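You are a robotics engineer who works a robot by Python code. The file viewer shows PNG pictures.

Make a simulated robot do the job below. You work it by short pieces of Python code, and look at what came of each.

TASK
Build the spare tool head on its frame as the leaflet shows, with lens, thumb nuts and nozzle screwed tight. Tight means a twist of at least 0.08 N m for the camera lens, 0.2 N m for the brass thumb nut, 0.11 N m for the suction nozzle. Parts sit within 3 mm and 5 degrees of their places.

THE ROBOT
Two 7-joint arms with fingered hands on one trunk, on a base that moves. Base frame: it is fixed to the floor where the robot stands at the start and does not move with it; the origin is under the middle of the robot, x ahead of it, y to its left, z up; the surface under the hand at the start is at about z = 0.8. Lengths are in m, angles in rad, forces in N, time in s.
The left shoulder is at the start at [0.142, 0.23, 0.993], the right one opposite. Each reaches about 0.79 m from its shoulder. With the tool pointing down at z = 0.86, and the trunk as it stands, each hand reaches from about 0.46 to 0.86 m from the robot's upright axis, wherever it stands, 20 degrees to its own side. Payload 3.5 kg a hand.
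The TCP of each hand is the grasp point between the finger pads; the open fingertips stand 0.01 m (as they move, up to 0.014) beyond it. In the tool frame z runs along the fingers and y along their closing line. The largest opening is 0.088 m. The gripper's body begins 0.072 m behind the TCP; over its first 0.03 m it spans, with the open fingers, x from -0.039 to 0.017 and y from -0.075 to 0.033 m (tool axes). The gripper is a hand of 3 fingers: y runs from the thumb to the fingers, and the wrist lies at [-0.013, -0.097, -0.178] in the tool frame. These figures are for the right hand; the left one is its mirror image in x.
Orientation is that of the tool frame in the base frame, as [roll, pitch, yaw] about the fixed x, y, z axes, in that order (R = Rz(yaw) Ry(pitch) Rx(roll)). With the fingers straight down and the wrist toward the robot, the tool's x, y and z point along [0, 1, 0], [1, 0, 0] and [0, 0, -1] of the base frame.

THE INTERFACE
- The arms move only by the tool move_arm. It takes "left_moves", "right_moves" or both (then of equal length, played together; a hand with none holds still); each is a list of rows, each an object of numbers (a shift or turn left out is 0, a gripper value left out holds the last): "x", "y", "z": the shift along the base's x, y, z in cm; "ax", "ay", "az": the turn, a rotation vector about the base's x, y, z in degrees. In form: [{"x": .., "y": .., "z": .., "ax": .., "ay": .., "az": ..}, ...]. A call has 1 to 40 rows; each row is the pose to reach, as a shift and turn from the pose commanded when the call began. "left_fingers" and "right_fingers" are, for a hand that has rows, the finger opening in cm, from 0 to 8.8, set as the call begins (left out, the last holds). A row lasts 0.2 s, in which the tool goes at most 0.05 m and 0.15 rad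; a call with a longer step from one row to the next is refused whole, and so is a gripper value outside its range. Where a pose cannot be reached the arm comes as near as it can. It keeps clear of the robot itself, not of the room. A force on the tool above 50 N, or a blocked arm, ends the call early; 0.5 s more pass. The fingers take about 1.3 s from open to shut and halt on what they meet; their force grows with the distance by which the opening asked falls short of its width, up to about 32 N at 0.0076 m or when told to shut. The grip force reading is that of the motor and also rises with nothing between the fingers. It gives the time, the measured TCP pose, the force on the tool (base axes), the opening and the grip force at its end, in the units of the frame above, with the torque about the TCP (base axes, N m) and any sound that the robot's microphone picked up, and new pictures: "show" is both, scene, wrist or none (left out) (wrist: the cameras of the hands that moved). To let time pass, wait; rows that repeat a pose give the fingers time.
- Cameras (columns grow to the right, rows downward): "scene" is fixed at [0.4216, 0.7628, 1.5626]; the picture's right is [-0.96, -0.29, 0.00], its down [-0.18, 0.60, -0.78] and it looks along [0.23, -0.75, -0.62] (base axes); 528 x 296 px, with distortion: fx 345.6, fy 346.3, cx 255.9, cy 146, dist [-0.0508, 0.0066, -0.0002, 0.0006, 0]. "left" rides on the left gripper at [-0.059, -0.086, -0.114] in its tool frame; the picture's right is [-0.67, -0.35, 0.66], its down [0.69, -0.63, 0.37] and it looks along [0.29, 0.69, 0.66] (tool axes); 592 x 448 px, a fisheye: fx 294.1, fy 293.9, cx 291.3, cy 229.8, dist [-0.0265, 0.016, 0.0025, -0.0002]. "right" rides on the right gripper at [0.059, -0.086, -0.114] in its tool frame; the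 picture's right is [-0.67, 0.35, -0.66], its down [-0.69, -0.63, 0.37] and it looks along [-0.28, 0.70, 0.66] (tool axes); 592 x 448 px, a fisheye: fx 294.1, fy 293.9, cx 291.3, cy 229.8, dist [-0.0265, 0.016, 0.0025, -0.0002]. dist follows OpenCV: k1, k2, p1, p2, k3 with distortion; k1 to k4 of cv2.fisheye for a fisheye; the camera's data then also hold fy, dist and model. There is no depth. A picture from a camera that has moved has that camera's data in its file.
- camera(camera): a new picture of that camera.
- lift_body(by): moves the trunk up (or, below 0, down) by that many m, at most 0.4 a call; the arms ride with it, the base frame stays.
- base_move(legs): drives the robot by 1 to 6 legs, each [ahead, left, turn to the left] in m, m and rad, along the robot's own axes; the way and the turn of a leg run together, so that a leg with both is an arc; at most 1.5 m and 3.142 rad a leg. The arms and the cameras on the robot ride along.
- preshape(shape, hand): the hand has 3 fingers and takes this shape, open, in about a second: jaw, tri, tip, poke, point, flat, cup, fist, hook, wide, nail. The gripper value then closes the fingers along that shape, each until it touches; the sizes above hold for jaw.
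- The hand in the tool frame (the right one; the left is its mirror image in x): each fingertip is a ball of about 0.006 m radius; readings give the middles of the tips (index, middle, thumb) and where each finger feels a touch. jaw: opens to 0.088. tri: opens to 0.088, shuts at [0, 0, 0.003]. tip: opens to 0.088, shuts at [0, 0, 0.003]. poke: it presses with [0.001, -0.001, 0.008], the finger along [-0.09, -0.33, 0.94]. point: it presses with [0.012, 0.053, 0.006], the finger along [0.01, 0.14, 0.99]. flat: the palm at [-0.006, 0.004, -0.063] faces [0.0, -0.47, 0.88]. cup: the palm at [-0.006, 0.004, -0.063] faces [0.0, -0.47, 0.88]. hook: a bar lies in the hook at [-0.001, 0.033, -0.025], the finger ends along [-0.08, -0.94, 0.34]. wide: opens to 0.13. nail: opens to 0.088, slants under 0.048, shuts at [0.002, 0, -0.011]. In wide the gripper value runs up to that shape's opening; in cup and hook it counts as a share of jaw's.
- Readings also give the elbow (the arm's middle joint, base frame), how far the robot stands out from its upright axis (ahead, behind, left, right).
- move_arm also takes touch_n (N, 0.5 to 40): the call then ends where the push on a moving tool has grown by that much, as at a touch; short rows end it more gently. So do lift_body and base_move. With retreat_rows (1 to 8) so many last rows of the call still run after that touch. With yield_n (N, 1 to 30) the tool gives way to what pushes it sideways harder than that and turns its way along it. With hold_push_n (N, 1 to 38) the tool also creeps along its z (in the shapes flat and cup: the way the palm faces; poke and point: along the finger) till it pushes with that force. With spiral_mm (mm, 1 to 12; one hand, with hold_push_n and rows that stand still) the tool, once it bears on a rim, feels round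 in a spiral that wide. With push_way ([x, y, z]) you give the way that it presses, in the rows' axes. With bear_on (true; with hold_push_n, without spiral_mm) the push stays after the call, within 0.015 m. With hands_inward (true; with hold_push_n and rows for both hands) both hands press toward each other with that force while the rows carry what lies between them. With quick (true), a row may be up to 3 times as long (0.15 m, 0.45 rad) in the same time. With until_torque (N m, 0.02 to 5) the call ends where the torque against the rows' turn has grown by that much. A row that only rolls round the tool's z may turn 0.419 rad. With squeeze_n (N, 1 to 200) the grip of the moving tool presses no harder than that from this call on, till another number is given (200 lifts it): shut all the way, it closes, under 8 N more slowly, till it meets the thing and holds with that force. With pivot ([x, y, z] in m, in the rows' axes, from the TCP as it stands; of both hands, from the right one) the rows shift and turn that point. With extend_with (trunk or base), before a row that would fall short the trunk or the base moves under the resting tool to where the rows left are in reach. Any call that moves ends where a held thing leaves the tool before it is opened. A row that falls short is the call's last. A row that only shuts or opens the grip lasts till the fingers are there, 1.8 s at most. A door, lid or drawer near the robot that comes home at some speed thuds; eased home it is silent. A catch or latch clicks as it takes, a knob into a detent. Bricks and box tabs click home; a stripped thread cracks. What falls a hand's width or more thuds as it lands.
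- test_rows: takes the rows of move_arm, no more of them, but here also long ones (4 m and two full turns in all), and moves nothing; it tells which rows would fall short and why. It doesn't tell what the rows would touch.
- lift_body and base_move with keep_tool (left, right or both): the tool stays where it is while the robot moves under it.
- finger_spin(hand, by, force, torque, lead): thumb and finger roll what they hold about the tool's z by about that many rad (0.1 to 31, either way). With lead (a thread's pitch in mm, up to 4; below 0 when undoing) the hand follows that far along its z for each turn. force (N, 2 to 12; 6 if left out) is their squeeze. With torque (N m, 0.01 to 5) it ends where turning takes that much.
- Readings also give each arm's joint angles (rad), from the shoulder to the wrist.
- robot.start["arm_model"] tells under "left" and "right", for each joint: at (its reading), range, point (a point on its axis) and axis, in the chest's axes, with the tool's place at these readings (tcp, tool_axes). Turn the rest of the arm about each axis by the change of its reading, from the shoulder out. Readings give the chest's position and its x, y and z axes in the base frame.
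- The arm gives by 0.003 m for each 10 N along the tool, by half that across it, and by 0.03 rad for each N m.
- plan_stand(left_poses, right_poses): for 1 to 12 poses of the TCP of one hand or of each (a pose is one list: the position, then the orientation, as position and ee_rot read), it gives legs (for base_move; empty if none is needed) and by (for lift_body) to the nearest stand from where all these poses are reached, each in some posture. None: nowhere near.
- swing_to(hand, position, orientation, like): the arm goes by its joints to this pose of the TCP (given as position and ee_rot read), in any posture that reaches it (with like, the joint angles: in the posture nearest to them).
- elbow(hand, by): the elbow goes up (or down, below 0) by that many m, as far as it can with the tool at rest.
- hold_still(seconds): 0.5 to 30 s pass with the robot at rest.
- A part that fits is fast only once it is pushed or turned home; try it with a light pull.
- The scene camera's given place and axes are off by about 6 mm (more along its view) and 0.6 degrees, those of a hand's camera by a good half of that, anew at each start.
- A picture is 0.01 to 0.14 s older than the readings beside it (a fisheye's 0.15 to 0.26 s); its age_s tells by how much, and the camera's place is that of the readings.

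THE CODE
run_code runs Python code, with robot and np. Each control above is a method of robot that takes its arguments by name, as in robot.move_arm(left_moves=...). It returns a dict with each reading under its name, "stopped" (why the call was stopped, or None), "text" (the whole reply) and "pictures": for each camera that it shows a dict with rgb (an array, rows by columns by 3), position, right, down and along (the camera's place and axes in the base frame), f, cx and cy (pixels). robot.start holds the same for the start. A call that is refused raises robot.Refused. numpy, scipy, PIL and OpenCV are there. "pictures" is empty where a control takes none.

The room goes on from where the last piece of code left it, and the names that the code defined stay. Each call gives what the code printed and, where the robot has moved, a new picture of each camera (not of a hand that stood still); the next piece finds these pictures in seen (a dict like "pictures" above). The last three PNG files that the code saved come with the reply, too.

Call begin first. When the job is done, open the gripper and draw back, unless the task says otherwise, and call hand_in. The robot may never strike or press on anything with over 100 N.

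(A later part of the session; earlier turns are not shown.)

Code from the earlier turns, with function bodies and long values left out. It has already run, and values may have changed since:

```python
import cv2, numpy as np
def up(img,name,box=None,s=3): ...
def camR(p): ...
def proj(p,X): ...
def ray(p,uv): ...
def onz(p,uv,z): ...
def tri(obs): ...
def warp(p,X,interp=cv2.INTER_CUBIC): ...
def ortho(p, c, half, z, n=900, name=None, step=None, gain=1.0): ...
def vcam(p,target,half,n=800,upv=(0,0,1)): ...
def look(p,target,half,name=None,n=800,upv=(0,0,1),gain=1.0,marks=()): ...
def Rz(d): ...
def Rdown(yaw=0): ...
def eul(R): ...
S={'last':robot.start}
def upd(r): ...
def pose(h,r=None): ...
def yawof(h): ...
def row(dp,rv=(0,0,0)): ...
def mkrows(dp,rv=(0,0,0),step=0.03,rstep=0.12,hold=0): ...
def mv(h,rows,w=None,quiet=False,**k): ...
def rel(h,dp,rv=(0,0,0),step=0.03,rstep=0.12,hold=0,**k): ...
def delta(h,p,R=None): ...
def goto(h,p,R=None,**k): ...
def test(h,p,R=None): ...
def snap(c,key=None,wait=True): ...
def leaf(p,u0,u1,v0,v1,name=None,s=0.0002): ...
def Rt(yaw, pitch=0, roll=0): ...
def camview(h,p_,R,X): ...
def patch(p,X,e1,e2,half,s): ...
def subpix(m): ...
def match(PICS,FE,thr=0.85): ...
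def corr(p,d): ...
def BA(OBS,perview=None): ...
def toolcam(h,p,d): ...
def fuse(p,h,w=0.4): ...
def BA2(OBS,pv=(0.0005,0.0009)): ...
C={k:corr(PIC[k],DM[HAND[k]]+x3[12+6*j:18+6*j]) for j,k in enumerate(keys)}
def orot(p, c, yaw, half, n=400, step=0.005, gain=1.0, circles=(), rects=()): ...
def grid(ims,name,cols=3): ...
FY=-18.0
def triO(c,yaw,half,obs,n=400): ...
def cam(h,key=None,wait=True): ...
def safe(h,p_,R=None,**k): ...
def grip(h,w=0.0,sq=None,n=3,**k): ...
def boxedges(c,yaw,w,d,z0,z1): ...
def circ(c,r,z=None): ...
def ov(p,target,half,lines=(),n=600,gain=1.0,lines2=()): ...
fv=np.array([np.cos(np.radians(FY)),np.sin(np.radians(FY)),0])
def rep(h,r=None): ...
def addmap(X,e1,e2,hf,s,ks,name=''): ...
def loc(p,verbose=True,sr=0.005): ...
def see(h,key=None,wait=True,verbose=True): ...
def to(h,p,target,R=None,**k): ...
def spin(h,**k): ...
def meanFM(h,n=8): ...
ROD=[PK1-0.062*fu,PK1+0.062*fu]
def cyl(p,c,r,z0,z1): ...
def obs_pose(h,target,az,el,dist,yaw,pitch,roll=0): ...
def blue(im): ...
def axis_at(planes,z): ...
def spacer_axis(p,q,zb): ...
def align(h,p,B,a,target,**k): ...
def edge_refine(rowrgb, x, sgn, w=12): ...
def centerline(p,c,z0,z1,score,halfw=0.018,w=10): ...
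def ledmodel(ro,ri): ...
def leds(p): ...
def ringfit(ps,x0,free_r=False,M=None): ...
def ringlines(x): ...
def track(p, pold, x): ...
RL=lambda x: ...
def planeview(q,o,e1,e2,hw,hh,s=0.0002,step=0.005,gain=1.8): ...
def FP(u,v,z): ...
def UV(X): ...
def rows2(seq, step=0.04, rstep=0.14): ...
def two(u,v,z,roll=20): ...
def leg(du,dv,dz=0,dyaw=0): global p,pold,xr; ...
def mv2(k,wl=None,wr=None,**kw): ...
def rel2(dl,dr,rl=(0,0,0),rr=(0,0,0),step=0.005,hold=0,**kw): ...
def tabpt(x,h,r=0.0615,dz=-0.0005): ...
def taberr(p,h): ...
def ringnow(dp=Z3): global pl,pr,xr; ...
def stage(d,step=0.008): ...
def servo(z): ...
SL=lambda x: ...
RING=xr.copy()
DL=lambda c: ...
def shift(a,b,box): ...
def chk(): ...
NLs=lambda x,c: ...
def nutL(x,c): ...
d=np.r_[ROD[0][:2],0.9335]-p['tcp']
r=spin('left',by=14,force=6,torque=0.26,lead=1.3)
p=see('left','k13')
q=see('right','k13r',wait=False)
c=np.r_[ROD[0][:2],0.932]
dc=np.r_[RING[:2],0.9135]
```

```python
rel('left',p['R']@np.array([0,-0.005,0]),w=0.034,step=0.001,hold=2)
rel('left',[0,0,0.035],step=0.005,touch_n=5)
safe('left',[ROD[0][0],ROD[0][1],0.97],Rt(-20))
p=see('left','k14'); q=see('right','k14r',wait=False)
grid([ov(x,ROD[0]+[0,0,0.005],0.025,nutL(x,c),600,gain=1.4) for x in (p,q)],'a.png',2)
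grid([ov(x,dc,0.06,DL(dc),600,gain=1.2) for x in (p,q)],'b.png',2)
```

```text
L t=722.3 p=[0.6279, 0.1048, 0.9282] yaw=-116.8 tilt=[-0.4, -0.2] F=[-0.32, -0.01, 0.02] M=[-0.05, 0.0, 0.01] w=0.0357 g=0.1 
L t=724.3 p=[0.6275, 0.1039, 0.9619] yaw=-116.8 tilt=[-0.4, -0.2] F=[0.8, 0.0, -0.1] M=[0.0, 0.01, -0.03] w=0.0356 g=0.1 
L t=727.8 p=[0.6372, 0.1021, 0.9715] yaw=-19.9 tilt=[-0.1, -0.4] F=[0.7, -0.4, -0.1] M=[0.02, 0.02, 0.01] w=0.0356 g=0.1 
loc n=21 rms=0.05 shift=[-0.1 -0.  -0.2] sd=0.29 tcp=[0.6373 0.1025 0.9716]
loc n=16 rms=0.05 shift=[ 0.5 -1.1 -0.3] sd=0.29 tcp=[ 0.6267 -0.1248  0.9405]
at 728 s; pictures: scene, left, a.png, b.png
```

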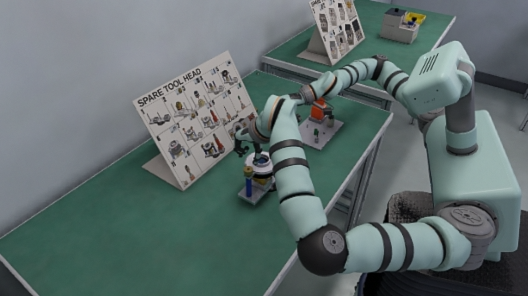

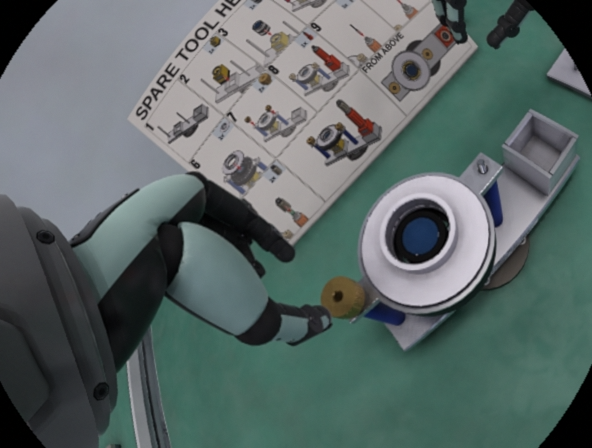

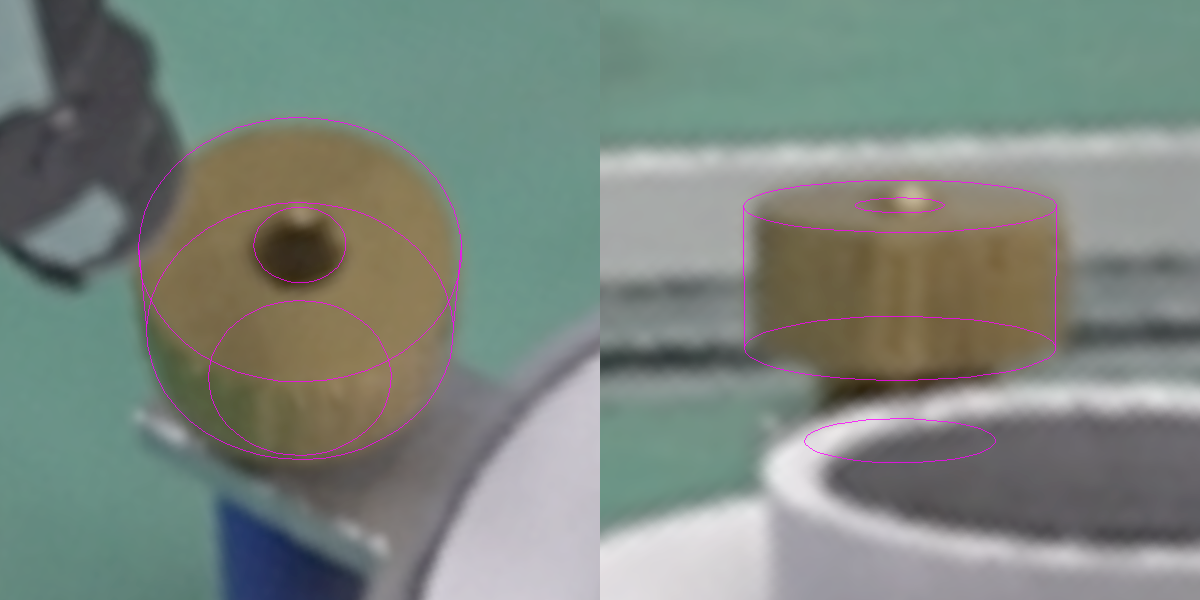

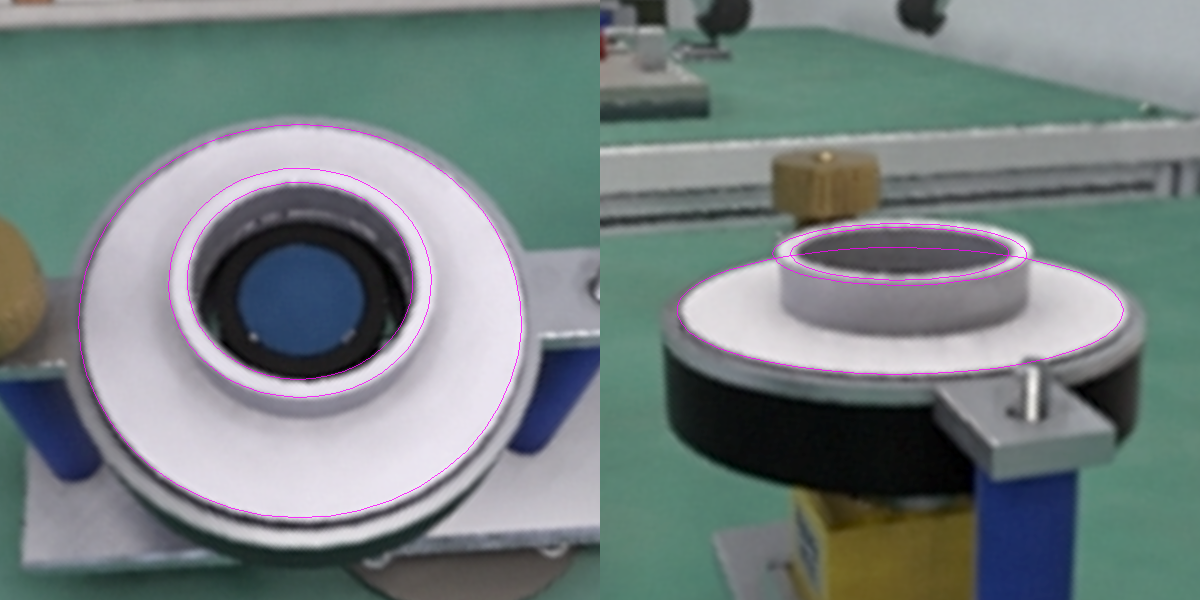

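```python
upd(robot.preshape(shape='tri',hand='left'))
grip('left',0.036,n=1)
p=see('left')
to('left',p,np.r_[ROD[0][:2],0.9295],Rt(-20),step=0.005,touch_n=4)
p=see('left'); d=np.r_[ROD[0][:2],0.9295]-p['tcp']
if np.linalg.norm(d)>0.0006: rel('left',d)
grip('left',0,12,n=5)
print(meanFM('left',4))
r=rel('left',[0,0,0.004],step=0.0005,touch_n=3)
print(meanFM('left',4))
q=see('right','k15r',wait=False); p=see('left','k15',wait=False)
grid([ov(x,ROD[0]+[0,0,0.005],0.025,nutL(x,c),600,gain=1.4) for x in (p,q)],'a.png',2)
```

```text
L t=730.8 p=[0.6374, 0.1023, 0.9716] yaw=-19.9 tilt=[0.0, -0.2] F=[0.0, -0.1, 0.19] M=[-0.01, 0.03, 0.0] w=0.0361 g=0.1 
loc n=20 rms=0.04 shift=[-0.4 -0.2 -0.1] sd=0.29 tcp=[0.6371 0.1024 0.9717]
L t=733.6 p=[0.6352, 0.1009, 0.9282] yaw=-20.0 tilt=[-0.2, 0.2] F=[-0.6, -0.6, -0.1] M=[-0.01, 0.0, 0.05] w=0.0354 g=0.0 
loc n=17 rms=0.04 shift=[-0.4 -0.3  0.6] sd=0.28 tcp=[0.6359 0.1011 0.9286]
L t=734.8 p=[0.6381, 0.1038, 0.9298] yaw=-20.0 tilt=[-0.3, 0.3] F=[-0.7, 1.0, 0.4] M=[0.02, 0.01, 0.03] w=0.0354 g=0.1 
L t=736.5 p=[0.6383, 0.1035, 0.9298] yaw=-20.0 tilt=[-0.3, 0.3] F=[0.52, -0.03, 0.14] M=[-0.01, -0.01, 0.0] w=0.0173 g=8.3 [[-0.0058, 0.0101, 0.0038], [0.0061, 0.0105, 0.0029], [-0.0002, -0.0143, 0.0016]]
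(array([ 1.05, -0.45,  0.  ]), array([-0.015, -0.002, -0.02 ]))
L t=740.0 p=[0.6384, 0.1037, 0.9301] yaw=-20.0 tilt=[-0.2, 0.2] F=[0.4, -0.8, 0.0] M=[-0.03, -0.04, -0.03] w=0.0164 g=12.1 [[-0.0058, 0.0113, 0.0046], [0.005, 0.0096, 0.0037], [0.0, -0.0137, 0.0014]] stopped in row 4 (left hand): TOUCH
(array([ 0.38, -0.79,  0.04]), array([-0.005, -0.02 , -0.005]))
loc n=16 rms=0.05 shift=[ 0.4 -1.2 -0.2] sd=0.28 tcp=[ 0.6267 -0.125   0.9405]
loc n=17 rms=0.04 shift=[-0.  -0.6  0. ] sd=0.28 tcp=[0.6377 0.1025 0.9298]
at 742 s; pictures: scene, left, a.png
```

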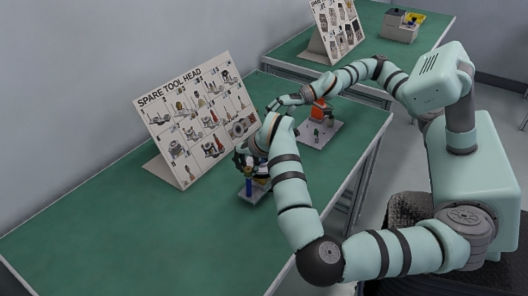

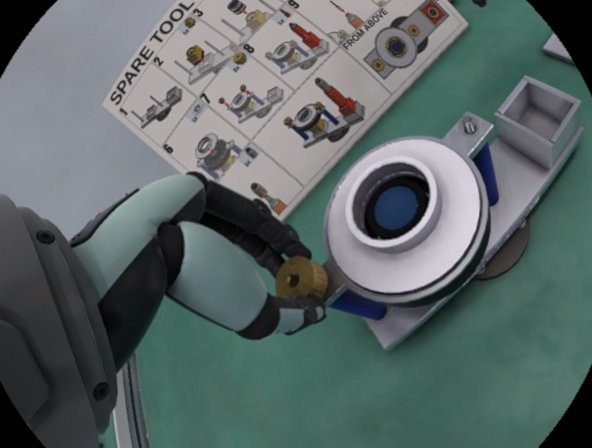

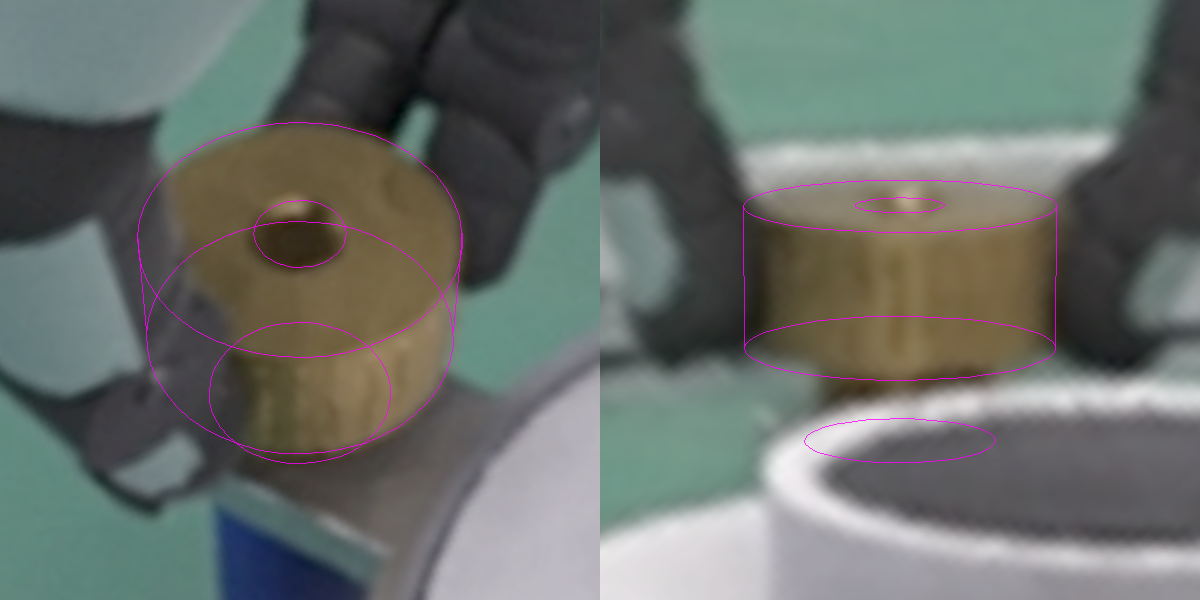

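```python
grip('left',0,20,n=3)
print(meanFM('left',4))
for i in range(10):
    r=rel('left',[0,0,0],[0,0,np.radians(-2.0)],quiet=True)
    F,M=meanFM('left',5); print(i,round(yawof('left'),1),F,M,r.get('heard',''),S['last']['left_touch'])
    if M[2]>0.225: break
q=see('right','k16r',wait=False); p=see('left','k16',wait=False)
grid([ov(x,ROD[0]+[0,0,0.005],0.025,nutL(x,c),600,gain=1.4) for x in (p,q)],'a.png',2)
```

```text
L t=743.0 p=[0.6384, 0.104, 0.9299] yaw=-20.0 tilt=[-0.3, 0.3] F=[0.04, -0.85, -0.06] M=[-0.06, -0.04, 0.01] w=0.0155 g=19.9 [[-0.0077, 0.0105, 0.0034], [0.0069, 0.0097, 0.0035], [-0.0006, -0.0136, 0.0018]]
(array([ 0.6 , -0.06, -0.08]), array([-0.002, -0.022, -0.02 ]))
0 -22.0 [ 0.7  -0.96  0.14] [ 0.008 -0.014  0.016]  [[-0.006, 0.0114, 0.0043], [0.0056, 0.0105, 0.0038], [0.0, -0.0133, 0.0025]]
1 -23.9 [ 0.05 -0.1   0.01] [-0.008 -0.018  0.07 ]  [[-0.0064, 0.0113, 0.004], [0.0061, 0.0108, 0.0029], [-0.0006, -0.0138, 0.004]]
2 -25.9 [-0.3  -1.37 -0.01] [-0.006 -0.03   0.056]  [[-0.0065, 0.0094, 0.0028], [0.0061, 0.0087, 0.0045], [0.0009, -0.0137, 0.002]]
3 -27.9 [ 0.66 -2.47  0.01] [ 0.   -0.05  0.05]  [[-0.0054, 0.0106, 0.003], [0.0069, 0.0097, 0.0044], [0.0001, -0.0132, 0.0014]]
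4 -29.7 [ 0.32 -1.03 -0.05] [ 0.002 -0.01   0.086]  [[-0.0063, 0.0102, 0.003], [0.0063, 0.0104, 0.004], [-0.0002, -0.014, 0.0029]]
5 -31.6 [ 0.57 -1.52  1.77] [ 0.006 -0.018  0.126]  [[-0.0063, 0.0108, 0.0033], [0.0061, 0.0101, 0.004], [-0.0002, -0.0144, 0.0024]]
6 -33.8 [ 0.36 -1.03  0.14] [-0.006 -0.024  0.218]  [[-0.0076, 0.0096, 0.0029], [0.0062, 0.01, 0.0041], [-0.0008, -0.0141, 0.0028]]
7 -35.6 [ 0.22 -3.16  0.  ] [-0.008 -0.024  0.21 ]  [[-0.0077, 0.0101, 0.0035], [0.0046, 0.0102, 0.0042], [-0.001, -0.0145, 0.0028]]
8 -37.8 [-0.13 -3.97 -0.21] [-0.014 -0.018  0.166]  [[-0.0041, 0.0097, 0.0035], [0.0058, 0.0101, 0.0041], [0.0011, -0.0142, 0.0019]]
9 -39.5 [-1.81 -3.51  0.05] [-0.01  -0.008  0.25 ]  [[-0.0035, 0.0099, 0.0031], [0.0042, 0.0101, 0.0037], [0.0017, -0.015, 0.0027]]
loc n=16 rms=0.06 shift=[ 0.1 -1.2 -0.9] sd=0.27 tcp=[ 0.6266 -0.1254  0.9405]
loc n=21 rms=0.05 shift=[0.8 0.5 0.8] sd=0.27 tcp=[0.637  0.1011 0.9296]
at 776 s; pictures: scene, left, a.png
```

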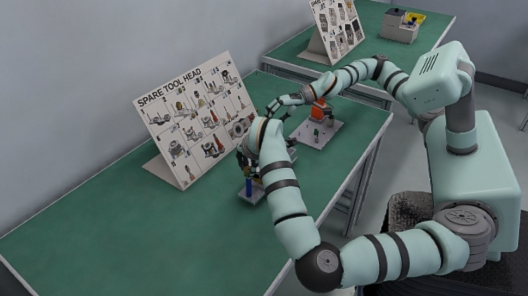

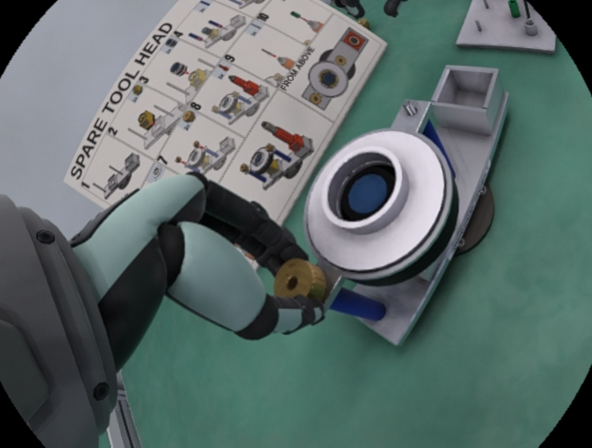

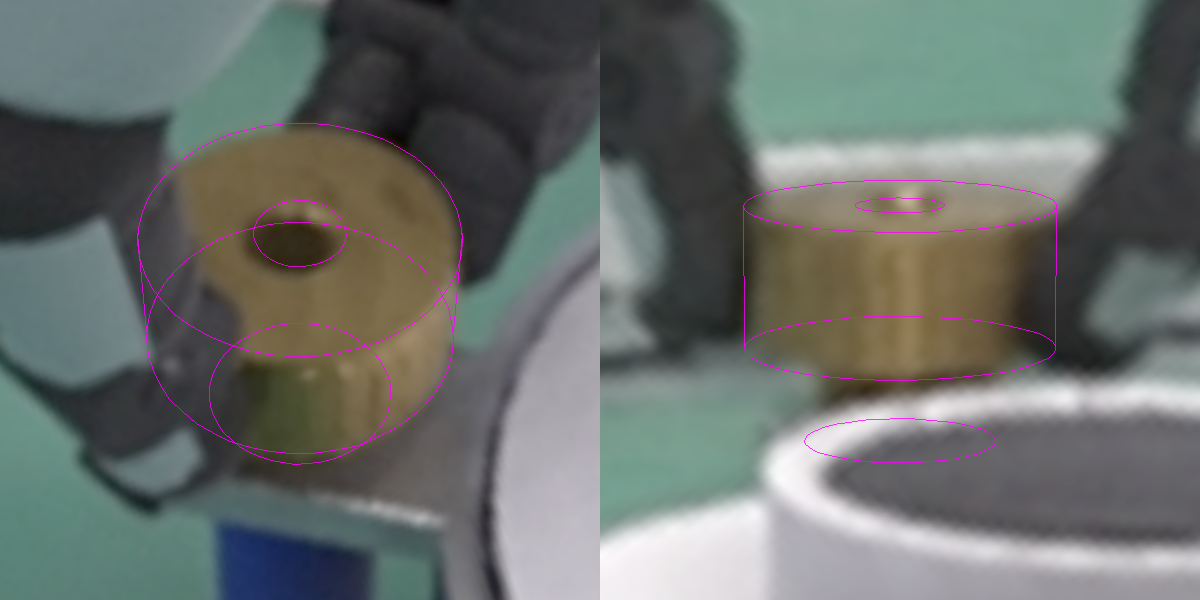

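```python
def tighten(h,target,axis,sq=28,w=0.034,yaw0=None,dstep=2.0,nmax=14,z=None):
    grip(h,w,n=1)
    p=see(h,verbose=False); tg=np.r_[axis[:2],p['tcp'][2] if z is None else z]
    to(h,p,tg,None if yaw0 is None else Rt(yaw0),step=0.003,quiet=True)
    p=see(h,verbose=False); d=tg-p['tcp']
    if np.linalg.norm(d)>0.0006: rel(h,d,quiet=True)
    grip(h,0,sq,n=5)
    F,M=meanFM(h,4); print('zero',F,M)
    for i in range(nmax):
        d=np.clip(F*[1,1,0]*0.00015,-0.0005,0.0005)
        r=rel(h,d,[0,0,np.radians(-dstep)],quiet=True)
        F,M=meanFM(h,6); print(i,round(yawof(h),1),F,M,r.get('heard',''),S['last'].get(h+'_touch'))
        if M[2]>target or 'heard' in r['text']: break
    return M[2]
tighten('left',0.27,ROD[0],yaw0=-15,z=0.929)
q=see('right','k17r',wait=False); p=see('left','k17',wait=False)
grid([ov(x,ROD[0]+[0,0,0.005],0.025,nutL(x,c),600,gain=1.4) for x in (p,q)],'a.png',2)
```

```text
L t=777.1 p=[0.6381, 0.1043, 0.93] yaw=-39.8 tilt=[0.2, 0.2] F=[-0.2, -1.31, -0.82] M=[-0.02, 0.06, 0.01] w=0.0334 g=0.1 
L t=781.3 p=[0.6372, 0.1039, 0.9289] yaw=-15.2 tilt=[-0.1, 0.2] F=[0.54, 0.2, 0.26] M=[0.0, 0.0, 0.09] w=0.0153 g=27.8 [[-0.0051, 0.0111, 0.0027], [0.0025, 0.0119, 0.003], [-0.0001, -0.0143, 0.0013]]
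zero [ 2.1   0.94 -0.1 ] [-0.002  0.035  0.058]
0 -16.8 [-0.54 -1.41 -0.2 ] [-0.013  0.01   0.005]  [[-0.0054, 0.0119, 0.0031], [0.0068, 0.0106, 0.0026], [0.0006, -0.0129, 0.0019]]
1 -18.7 [-0.76 -1.33  0.08] [-0.012  0.     0.143]  [[-0.0049, 0.0119, 0.0023], [0.0066, 0.0116, 0.0031], [0.0017, -0.0138, 0.002]]
2 -21.4 [0.26 0.24 0.1 ] [-0.025 -0.013  0.092]  [[-0.0066, 0.0113, 0.0031], [0.0063, 0.0109, 0.0022], [0.0024, -0.0127, 0.0024]]
3 -23.2 [-0.16  3.26  0.03] [ 0.012  0.012 -0.058]  [[-0.0084, 0.0112, 0.003], [0.0082, 0.0104, 0.0023], [0.0011, -0.0122, 0.0012]]
4 -25.3 [0.16 1.94 1.45] [-0.013  0.017 -0.203]  [[-0.0055, 0.0115, 0.0029], [0.0086, 0.0101, 0.0026], [0.0003, -0.0125, 0.0022]]
5 -27.3 [-0.03  0.6   1.95] [-0.018  0.    -0.083]  [[-0.0051, 0.0126, 0.0027], [0.0078, 0.0097, 0.0027], [0.001, -0.0126, 0.0024]]
6 -29.0 [-0.5   1.57  1.63] [-0.02   0.003  0.007]  [[-0.0052, 0.0122, 0.0032], [0.0078, 0.0098, 0.0027], [0.0013, -0.0123, 0.0015]]
7 -30.9 [0.77 1.58 1.87] [-0.003  0.003  0.153]  [[-0.0021, 0.0138, 0.0026], [0.0057, 0.0105, 0.0029], [0.0016, -0.0132, 0.0014]]
8 -32.9 [10.86 -1.41  1.97] [-0.037 -0.037  0.143]  [[-0.0052, 0.0069, 0.0041], None, None]
9 -35.0 [14.88 -7.64  0.74] [-0.027 -0.063  0.102]  [[-0.0047, 0.0072, 0.0037], None, None]
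10 -36.8 [13.29 -7.85  1.47] [-0.03  -0.058  0.112]  [[-0.005, 0.0054, 0.0042], None, None]
11 -39.2 [  9.61 -10.57   0.13] [-0.037 -0.035  0.092]  [[-0.0068, 0.003, 0.0041], None, None]
12 -41.2 [  7.46 -10.92  -1.01] [-0.012 -0.025  0.082]  [[-0.0074, 0.0029, 0.004], None, None]
13 -41.2 [ 6.98 -8.46 -1.42] [-0.018 -0.035  0.073]  [[-0.0061, 0.0011, 0.003], None, None]
loc n=16 rms=0.06 shift=[-0.6 -0.2 -1. ] sd=0.29 tcp=[ 0.6274 -0.1263  0.94  ]
loc n=22 rms=0.06 shift=[0.1 0.5 0.6] sd=0.29 tcp=[0.6415 0.0957 0.9277]
at 834 s; pictures: scene, left, a.png
```

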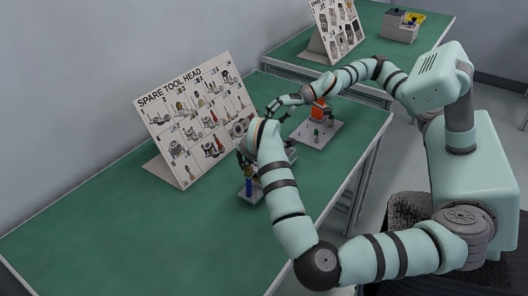

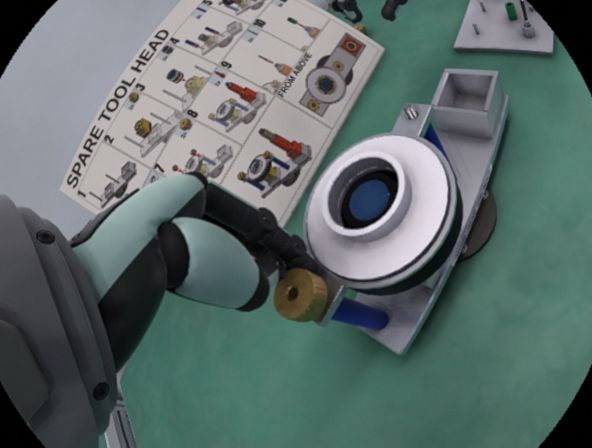

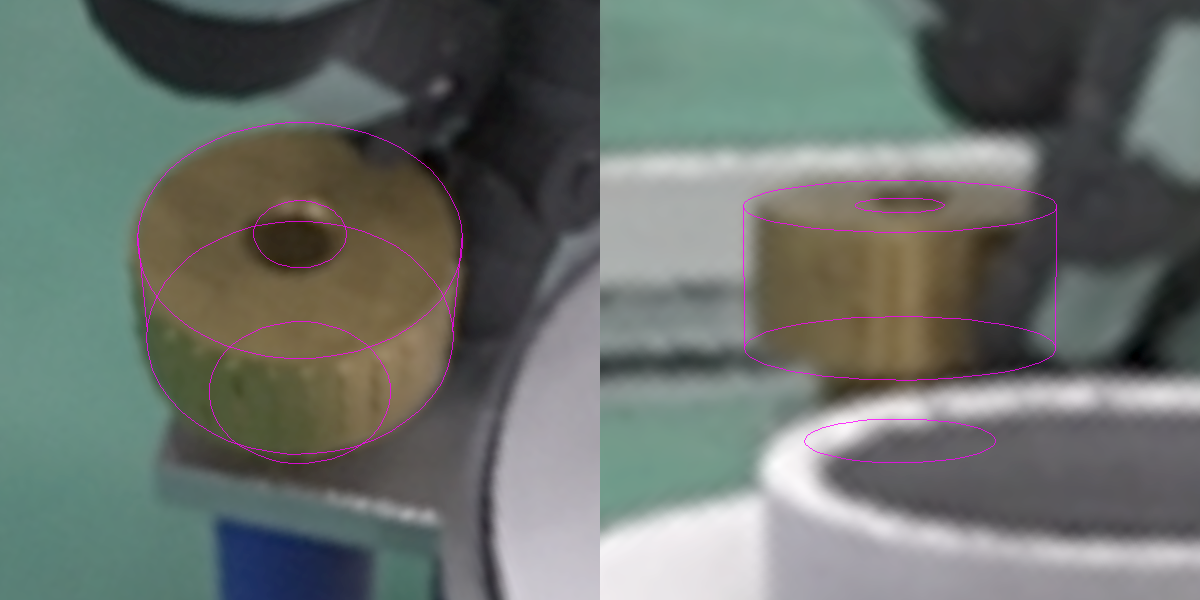

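```python
r=mv('left',[row((0,0,0.004*(i+1)/4)) for i in range(4)]+[row((0,0,0.004))]*2,w=0.042,squeeze_n=10)
print(r['left_fingertips'])
rel('left',[0,0,0.035],step=0.005,touch_n=5)
safe('left',[ROD[0][0],ROD[0][1],0.97],Rt(-20))
p=see('left','k18'); q=see('right','k18r',wait=False)
grid([ov(x,ROD[0]+[0,0,0.005],0.025,nutL(x,c),600,gain=1.4) for x in (p,q)],'a.png',2)
grid([ov(x,dc,0.07,DL(dc),600,gain=1.2) for x in (C['k14r'],q,C['k17r'],p)],'b.png',2)
```

```text
L t=835.2 p=[0.6504, 0.0909, 0.9344] yaw=-41.1 tilt=[-0.6, -0.3] F=[33.98, -22.11, 6.58] M=[0.0, -0.08, -0.01] w=0.0332 g=0.1 [None, None, [-0.0008, -0.0048, 0.0021]]
[[-0.0081, 0.027, 0.0032], [0.0067, 0.0262, 0.003], [0.0003, 0.0009, -0.0027]]
L t=836.2 p=[0.6534, 0.0884, 0.9353] yaw=-41.1 tilt=[-1.0, -0.7] F=[28.2, -19.1, 0.6] M=[-0.04, -0.11, -0.02] w=0.0332 g=0.0 [None, None, [-0.0003, -0.0089, 0.0019]] stopped in row 2 (left hand): TOUCH
L t=837.7 p=[0.6287, 0.1083, 0.9701] yaw=-20.0 tilt=[0.1, 0.2] F=[0.5, -0.5, -0.3] M=[0.0, -0.02, -0.01] w=0.0433 g=0.1 
loc n=20 rms=0.05 shift=[-0.1 -0.3  0.4] sd=0.29 tcp=[0.63   0.1072 0.9703]
loc n=16 rms=0.05 shift=[ 0.  -0.3 -0.9] sd=0.26 tcp=[ 0.6266 -0.1247  0.9402]
at 838 s; pictures: scene, left, a.png, b.png
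```

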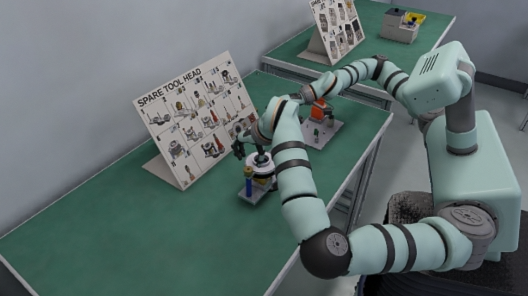

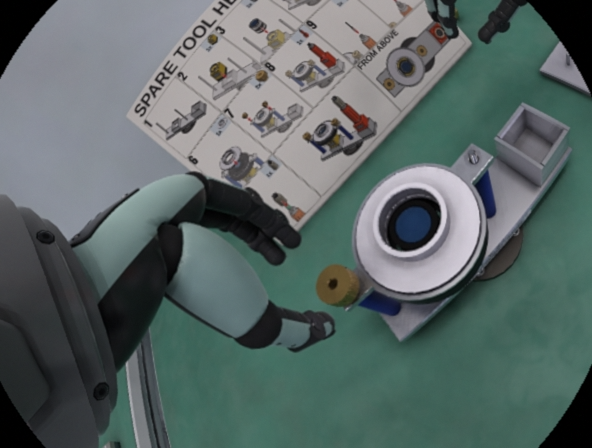

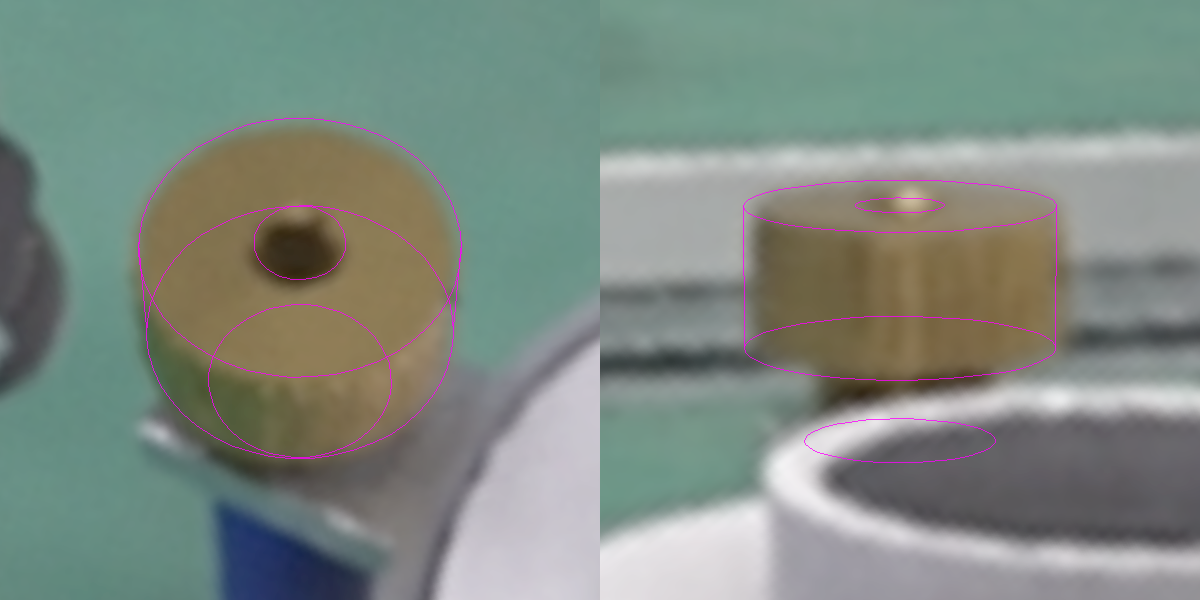

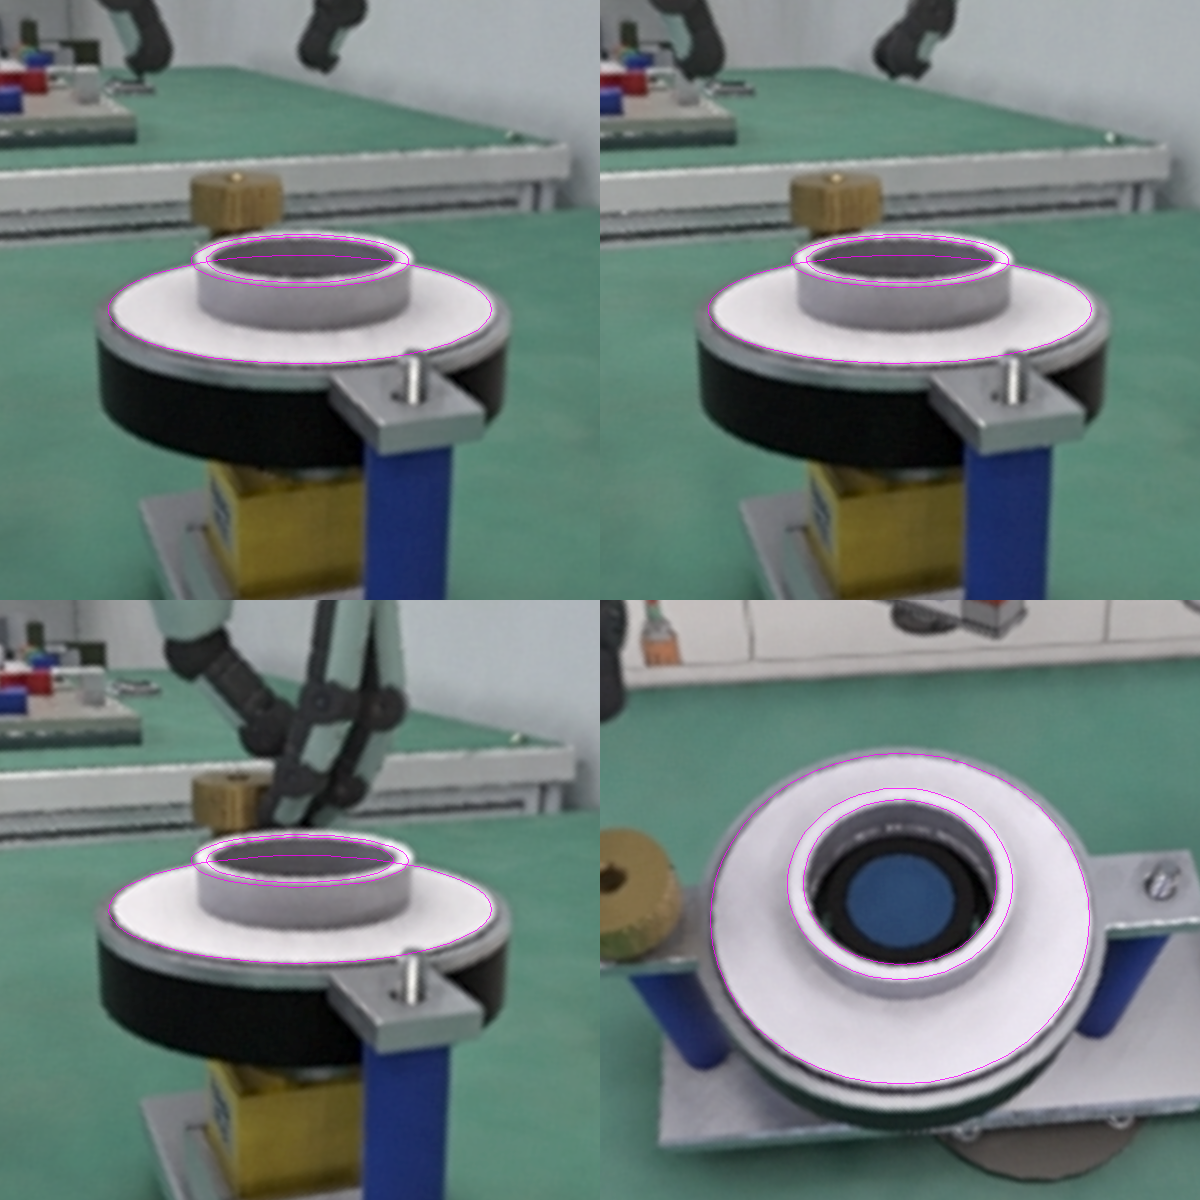

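```python
def center_on(h,axis,z,yaw,tol=0.0005):
    tg=np.r_[axis[:2],z]
    p=see(h,verbose=False); to(h,p,tg,Rt(yaw),step=0.005,touch_n=4)
    for _ in range(3):
        p=see(h,verbose=False); d=tg-p['tcp']
        if np.linalg.norm(d)<tol*1.3: break
        rel(h,0.8*d,quiet=True)
    print('centred',np.round(d*1000,1))
    return p
def twist(h,T,deg=24,rs=1.2):
    r=rel(h,[0,0,0],[0,0,np.radians(-deg)],rstep=np.radians(rs),until_torque=T)
    F,M=meanFM(h,3); print('  held',F,M,S['last'].get(h+'_touch'),S['last'][h+'_fingertips'])
    return r
grip('left',0.036,n=1)
center_on('left',ROD[0]+0.0008*np.array([np.cos(np.radians(-15)),np.sin(np.radians(-15)),0]),0.9285,-15)
r=grip('left',0,18,n=6); print(r['left_fingertips'])
twist('left',0.26)
p=see('left','k19',wait=False)
grid([ov(p,ROD[0]+[0,0,0.005],0.03,nutL(p,c),600,gain=1.4)],'a.png',1)
```

```text
L t=839.1 p=[0.6292, 0.108, 0.9699] yaw=-20.2 tilt=[0.1, 0.3] F=[0.05, 0.12, 0.07] M=[0.01, 0.03, 0.01] w=0.0339 g=0.0 
L t=841.8 p=[0.6371, 0.1033, 0.9276] yaw=-14.8 tilt=[-0.0, 0.2] F=[-0.4, -0.4, -0.3] M=[0.02, 0.0, -0.02] w=0.0348 g=0.0 
centred [-0.6  0.4 -0.2]
L t=846.9 p=[0.6382, 0.1025, 0.9288] yaw=-14.8 tilt=[-0.0, 0.2] F=[-0.19, -0.17, -0.06] M=[0.0, -0.02, 0.02] w=0.0170 g=18.2 [[-0.0067, 0.0109, 0.0027], [0.0063, 0.0099, 0.0034], [-0.0006, -0.0134, 0.002]]
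[[-0.0073, 0.0141, 0.0032], [0.0085, 0.0135, 0.0032], [0.0004, -0.0176, 0.0018]]
L t=853.6 p=[0.6386, 0.1041, 0.9294] yaw=-38.1 tilt=[0.1, 0.2] F=[4.0, 2.8, 2.3] M=[-0.03, -0.08, 0.23] w=0.0157 g=17.5 [[-0.0054, 0.0122, 0.0031], [0.0056, 0.0095, 0.0029], [-0.0004, -0.0137, 0.0031]]
  held [2.9  2.14 2.01] [-0.017 -0.067  0.26 ] [[-0.0054, 0.0119, 0.0026], [0.0065, 0.0104, 0.003], [0.0004, -0.0135, 0.0017]] [[-0.0059, 0.0149, 0.0027], [0.0071, 0.0129, 0.0034], [-0.0009, -0.0171, 0.0023]]
loc n=21 rms=0.05 shift=[ 0.2  0.1 -0.9] sd=0.27 tcp=[0.6378 0.1037 0.9284]
at 855 s; pictures: scene, left, a.png
```

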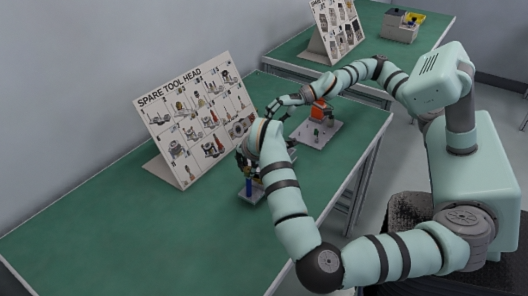

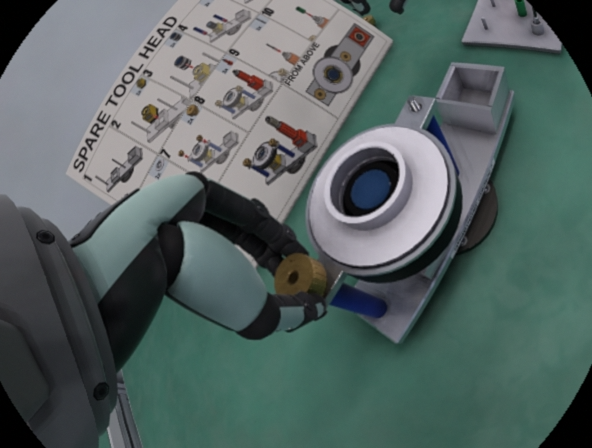

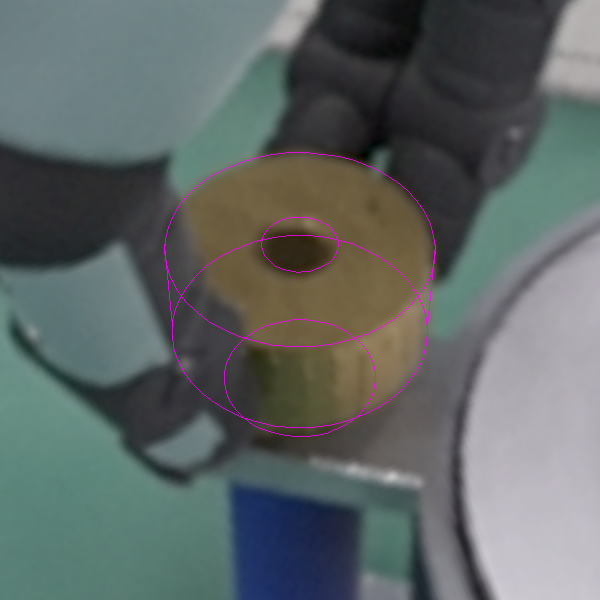

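```python
r=grip('left',0.036,n=2); print(r['left_fingertips'])
rel('left',[0,0,0.04],step=0.005,touch_n=4)
safe('left',[RING[0],RING[1],0.965],Rt(FY),w=0.062)
center_on('left',RING[:3]+0.001*fv,0.9262,FY)
r=grip('left',0,8,n=5)
print(meanFM('left',3))
z0=see('left')['tcp'][2]
r=rel('left',[0,0,0.003],step=0.0003,touch_n=1.5)
print(meanFM('left',3))
q=see('right','k20r',wait=False); p=see('left','k20',wait=False)
grid([ov(x,dc,0.07,DL(dc),600,gain=1.2) for x in (C['k18r'],q)],'a.png',2)
```

```text
L t=856.5 p=[0.6377, 0.1035, 0.9279] yaw=-38.6 tilt=[0.2, 0.2] F=[1.16, 0.57, 0.72] M=[0.0, -0.02, -0.02] w=0.0358 g=0.0 
[[-0.0064, 0.0244, 0.0024], [0.0077, 0.0232, 0.0038], [0.0005, -0.025, 0.0023]]
L t=858.5 p=[0.6362, 0.103, 0.967] yaw=-38.5 tilt=[0.3, 0.3] F=[-0.4, -0.6, -0.2] M=[0.03, -0.02, -0.01] w=0.0358 g=0.1 
L t=859.7 p=[0.6189, 0.0431, 0.9643] yaw=-18.3 tilt=[-0.2, -0.6] F=[0.7, -0.5, 0.2] M=[0.01, -0.01, -0.01] w=0.0609 g=0.0 
L t=862.3 p=[0.6184, 0.044, 0.9258] yaw=-18.2 tilt=[-0.2, -0.0] F=[-0.3, -0.2, 0.9] M=[0.01, 0.04, 0.01] w=0.0609 g=0.1 
centred [ 0.1 -0.2  0.3]
L t=864.5 p=[0.6184, 0.0441, 0.9254] yaw=-18.2 tilt=[-0.2, 0.1] F=[-0.06, 0.1, 0.19] M=[0.0, -0.02, 0.01] w=0.0429 g=8.2 [[-0.0071, 0.022, 0.0024], [0.0056, 0.0222, 0.0036], [0.0006, -0.0274, 0.0025]]
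(array([ 0.37, -0.07, -0.24]), array([ 0.01 , -0.01 , -0.007]))
loc n=18 rms=0.04 shift=[ 0.2 -0.8  0.7] sd=0.29 tcp=[0.6184 0.0433 0.9258]
L t=868.8 p=[0.6188, 0.0438, 0.9294] yaw=-18.2 tilt=[-0.2, 0.1] F=[0.5, -0.1, 0.2] M=[-0.03, 0.0, 0.0] w=0.0422 g=7.9 [[-0.0071, 0.022, 0.0026], [0.0066, 0.0204, 0.0028], [-0.0003, -0.028, 0.0026]]
(array([ 0.34,  0.  , -0.24]), array([-0.003, -0.027,  0.003]))
loc n=16 rms=0.05 shift=[ 0.2 -0.5 -1. ] sd=0.27 tcp=[ 0.6267 -0.1254  0.9401]
loc n=18 rms=0.05 shift=[ 0.1 -0.3  0.6] sd=0.29 tcp=[0.6184 0.044  0.9294]
at 870 s; pictures: scene, left, a.png
```

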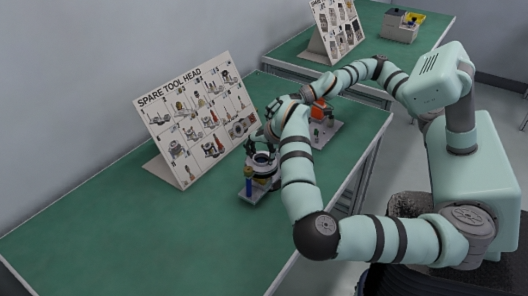

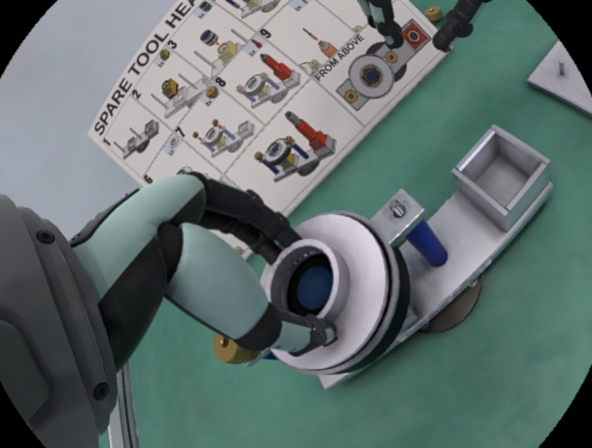

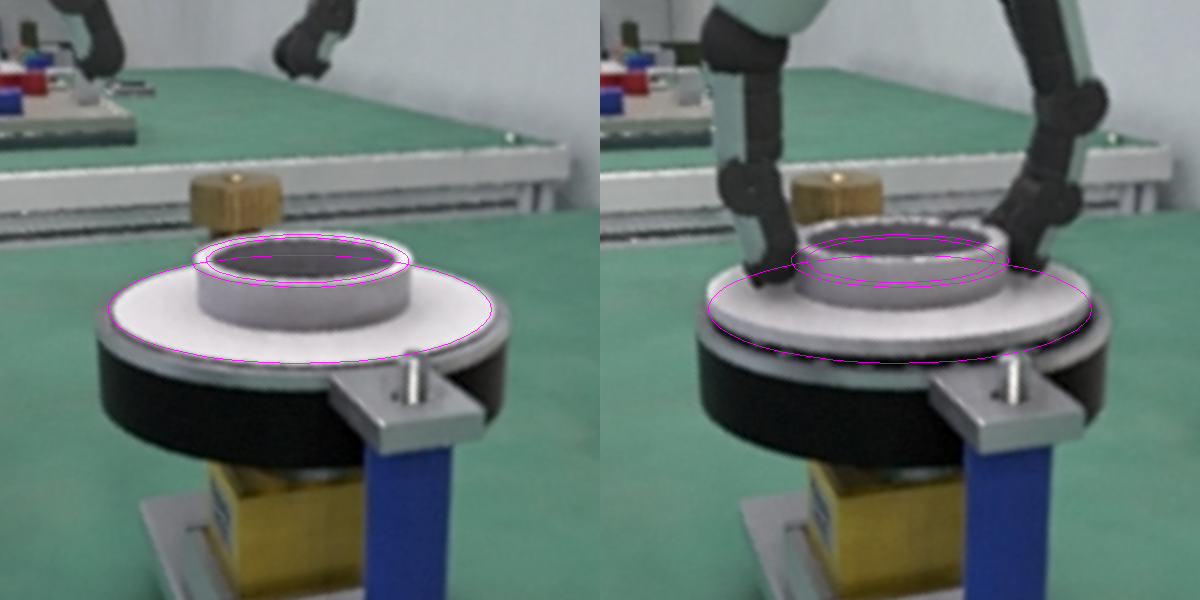

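```python
HEARD=[]
def upd(r):
    S['last']=r
    for l in r['text'].split('\n'):
        if l.startswith('heard'): HEARD.append((r['t'],l)); print('*** SOUND',r['t'],l)
    return r
rel('left',[-0.0002,-0.0006,0],quiet=True)
r=rel('left',[0,0,-0.008],step=0.0007,touch_n=4)
p=see('left'); print(meanFM('left',2))
q=see('right','k21r',wait=False)
grid([ov(x,dc,0.07,DL(dc),600,gain=1.2) for x in (p,q)],'a.png',2)
```

```text
*** SOUND 873.0 heard: snap
L t=873.0 p=[0.6175, 0.0444, 0.9264] yaw=-17.9 tilt=[-0.2, 0.0] F=[1.6, -0.6, -0.1] M=[0.0, -0.02, -0.01] w=0.0423 g=7.7 [[-0.0075, 0.0218, 0.0027], [0.0058, 0.0215, 0.003], [0.0008, -0.0271, 0.0027]] heard: snap stopped in row 10 (left hand): TOUCH
loc n=18 rms=0.04 shift=[0.7 0.  0.4] sd=0.27 tcp=[0.6186 0.0432 0.9257]
(array([1.3 , 0.05, 0.03]), array([ 0.005, -0.025, -0.055]))
loc n=16 rms=0.05 shift=[ 0.2 -0.5 -1. ] sd=0.27 tcp=[ 0.6268 -0.1254  0.9401]
at 875 s; pictures: scene, left, a.png
```

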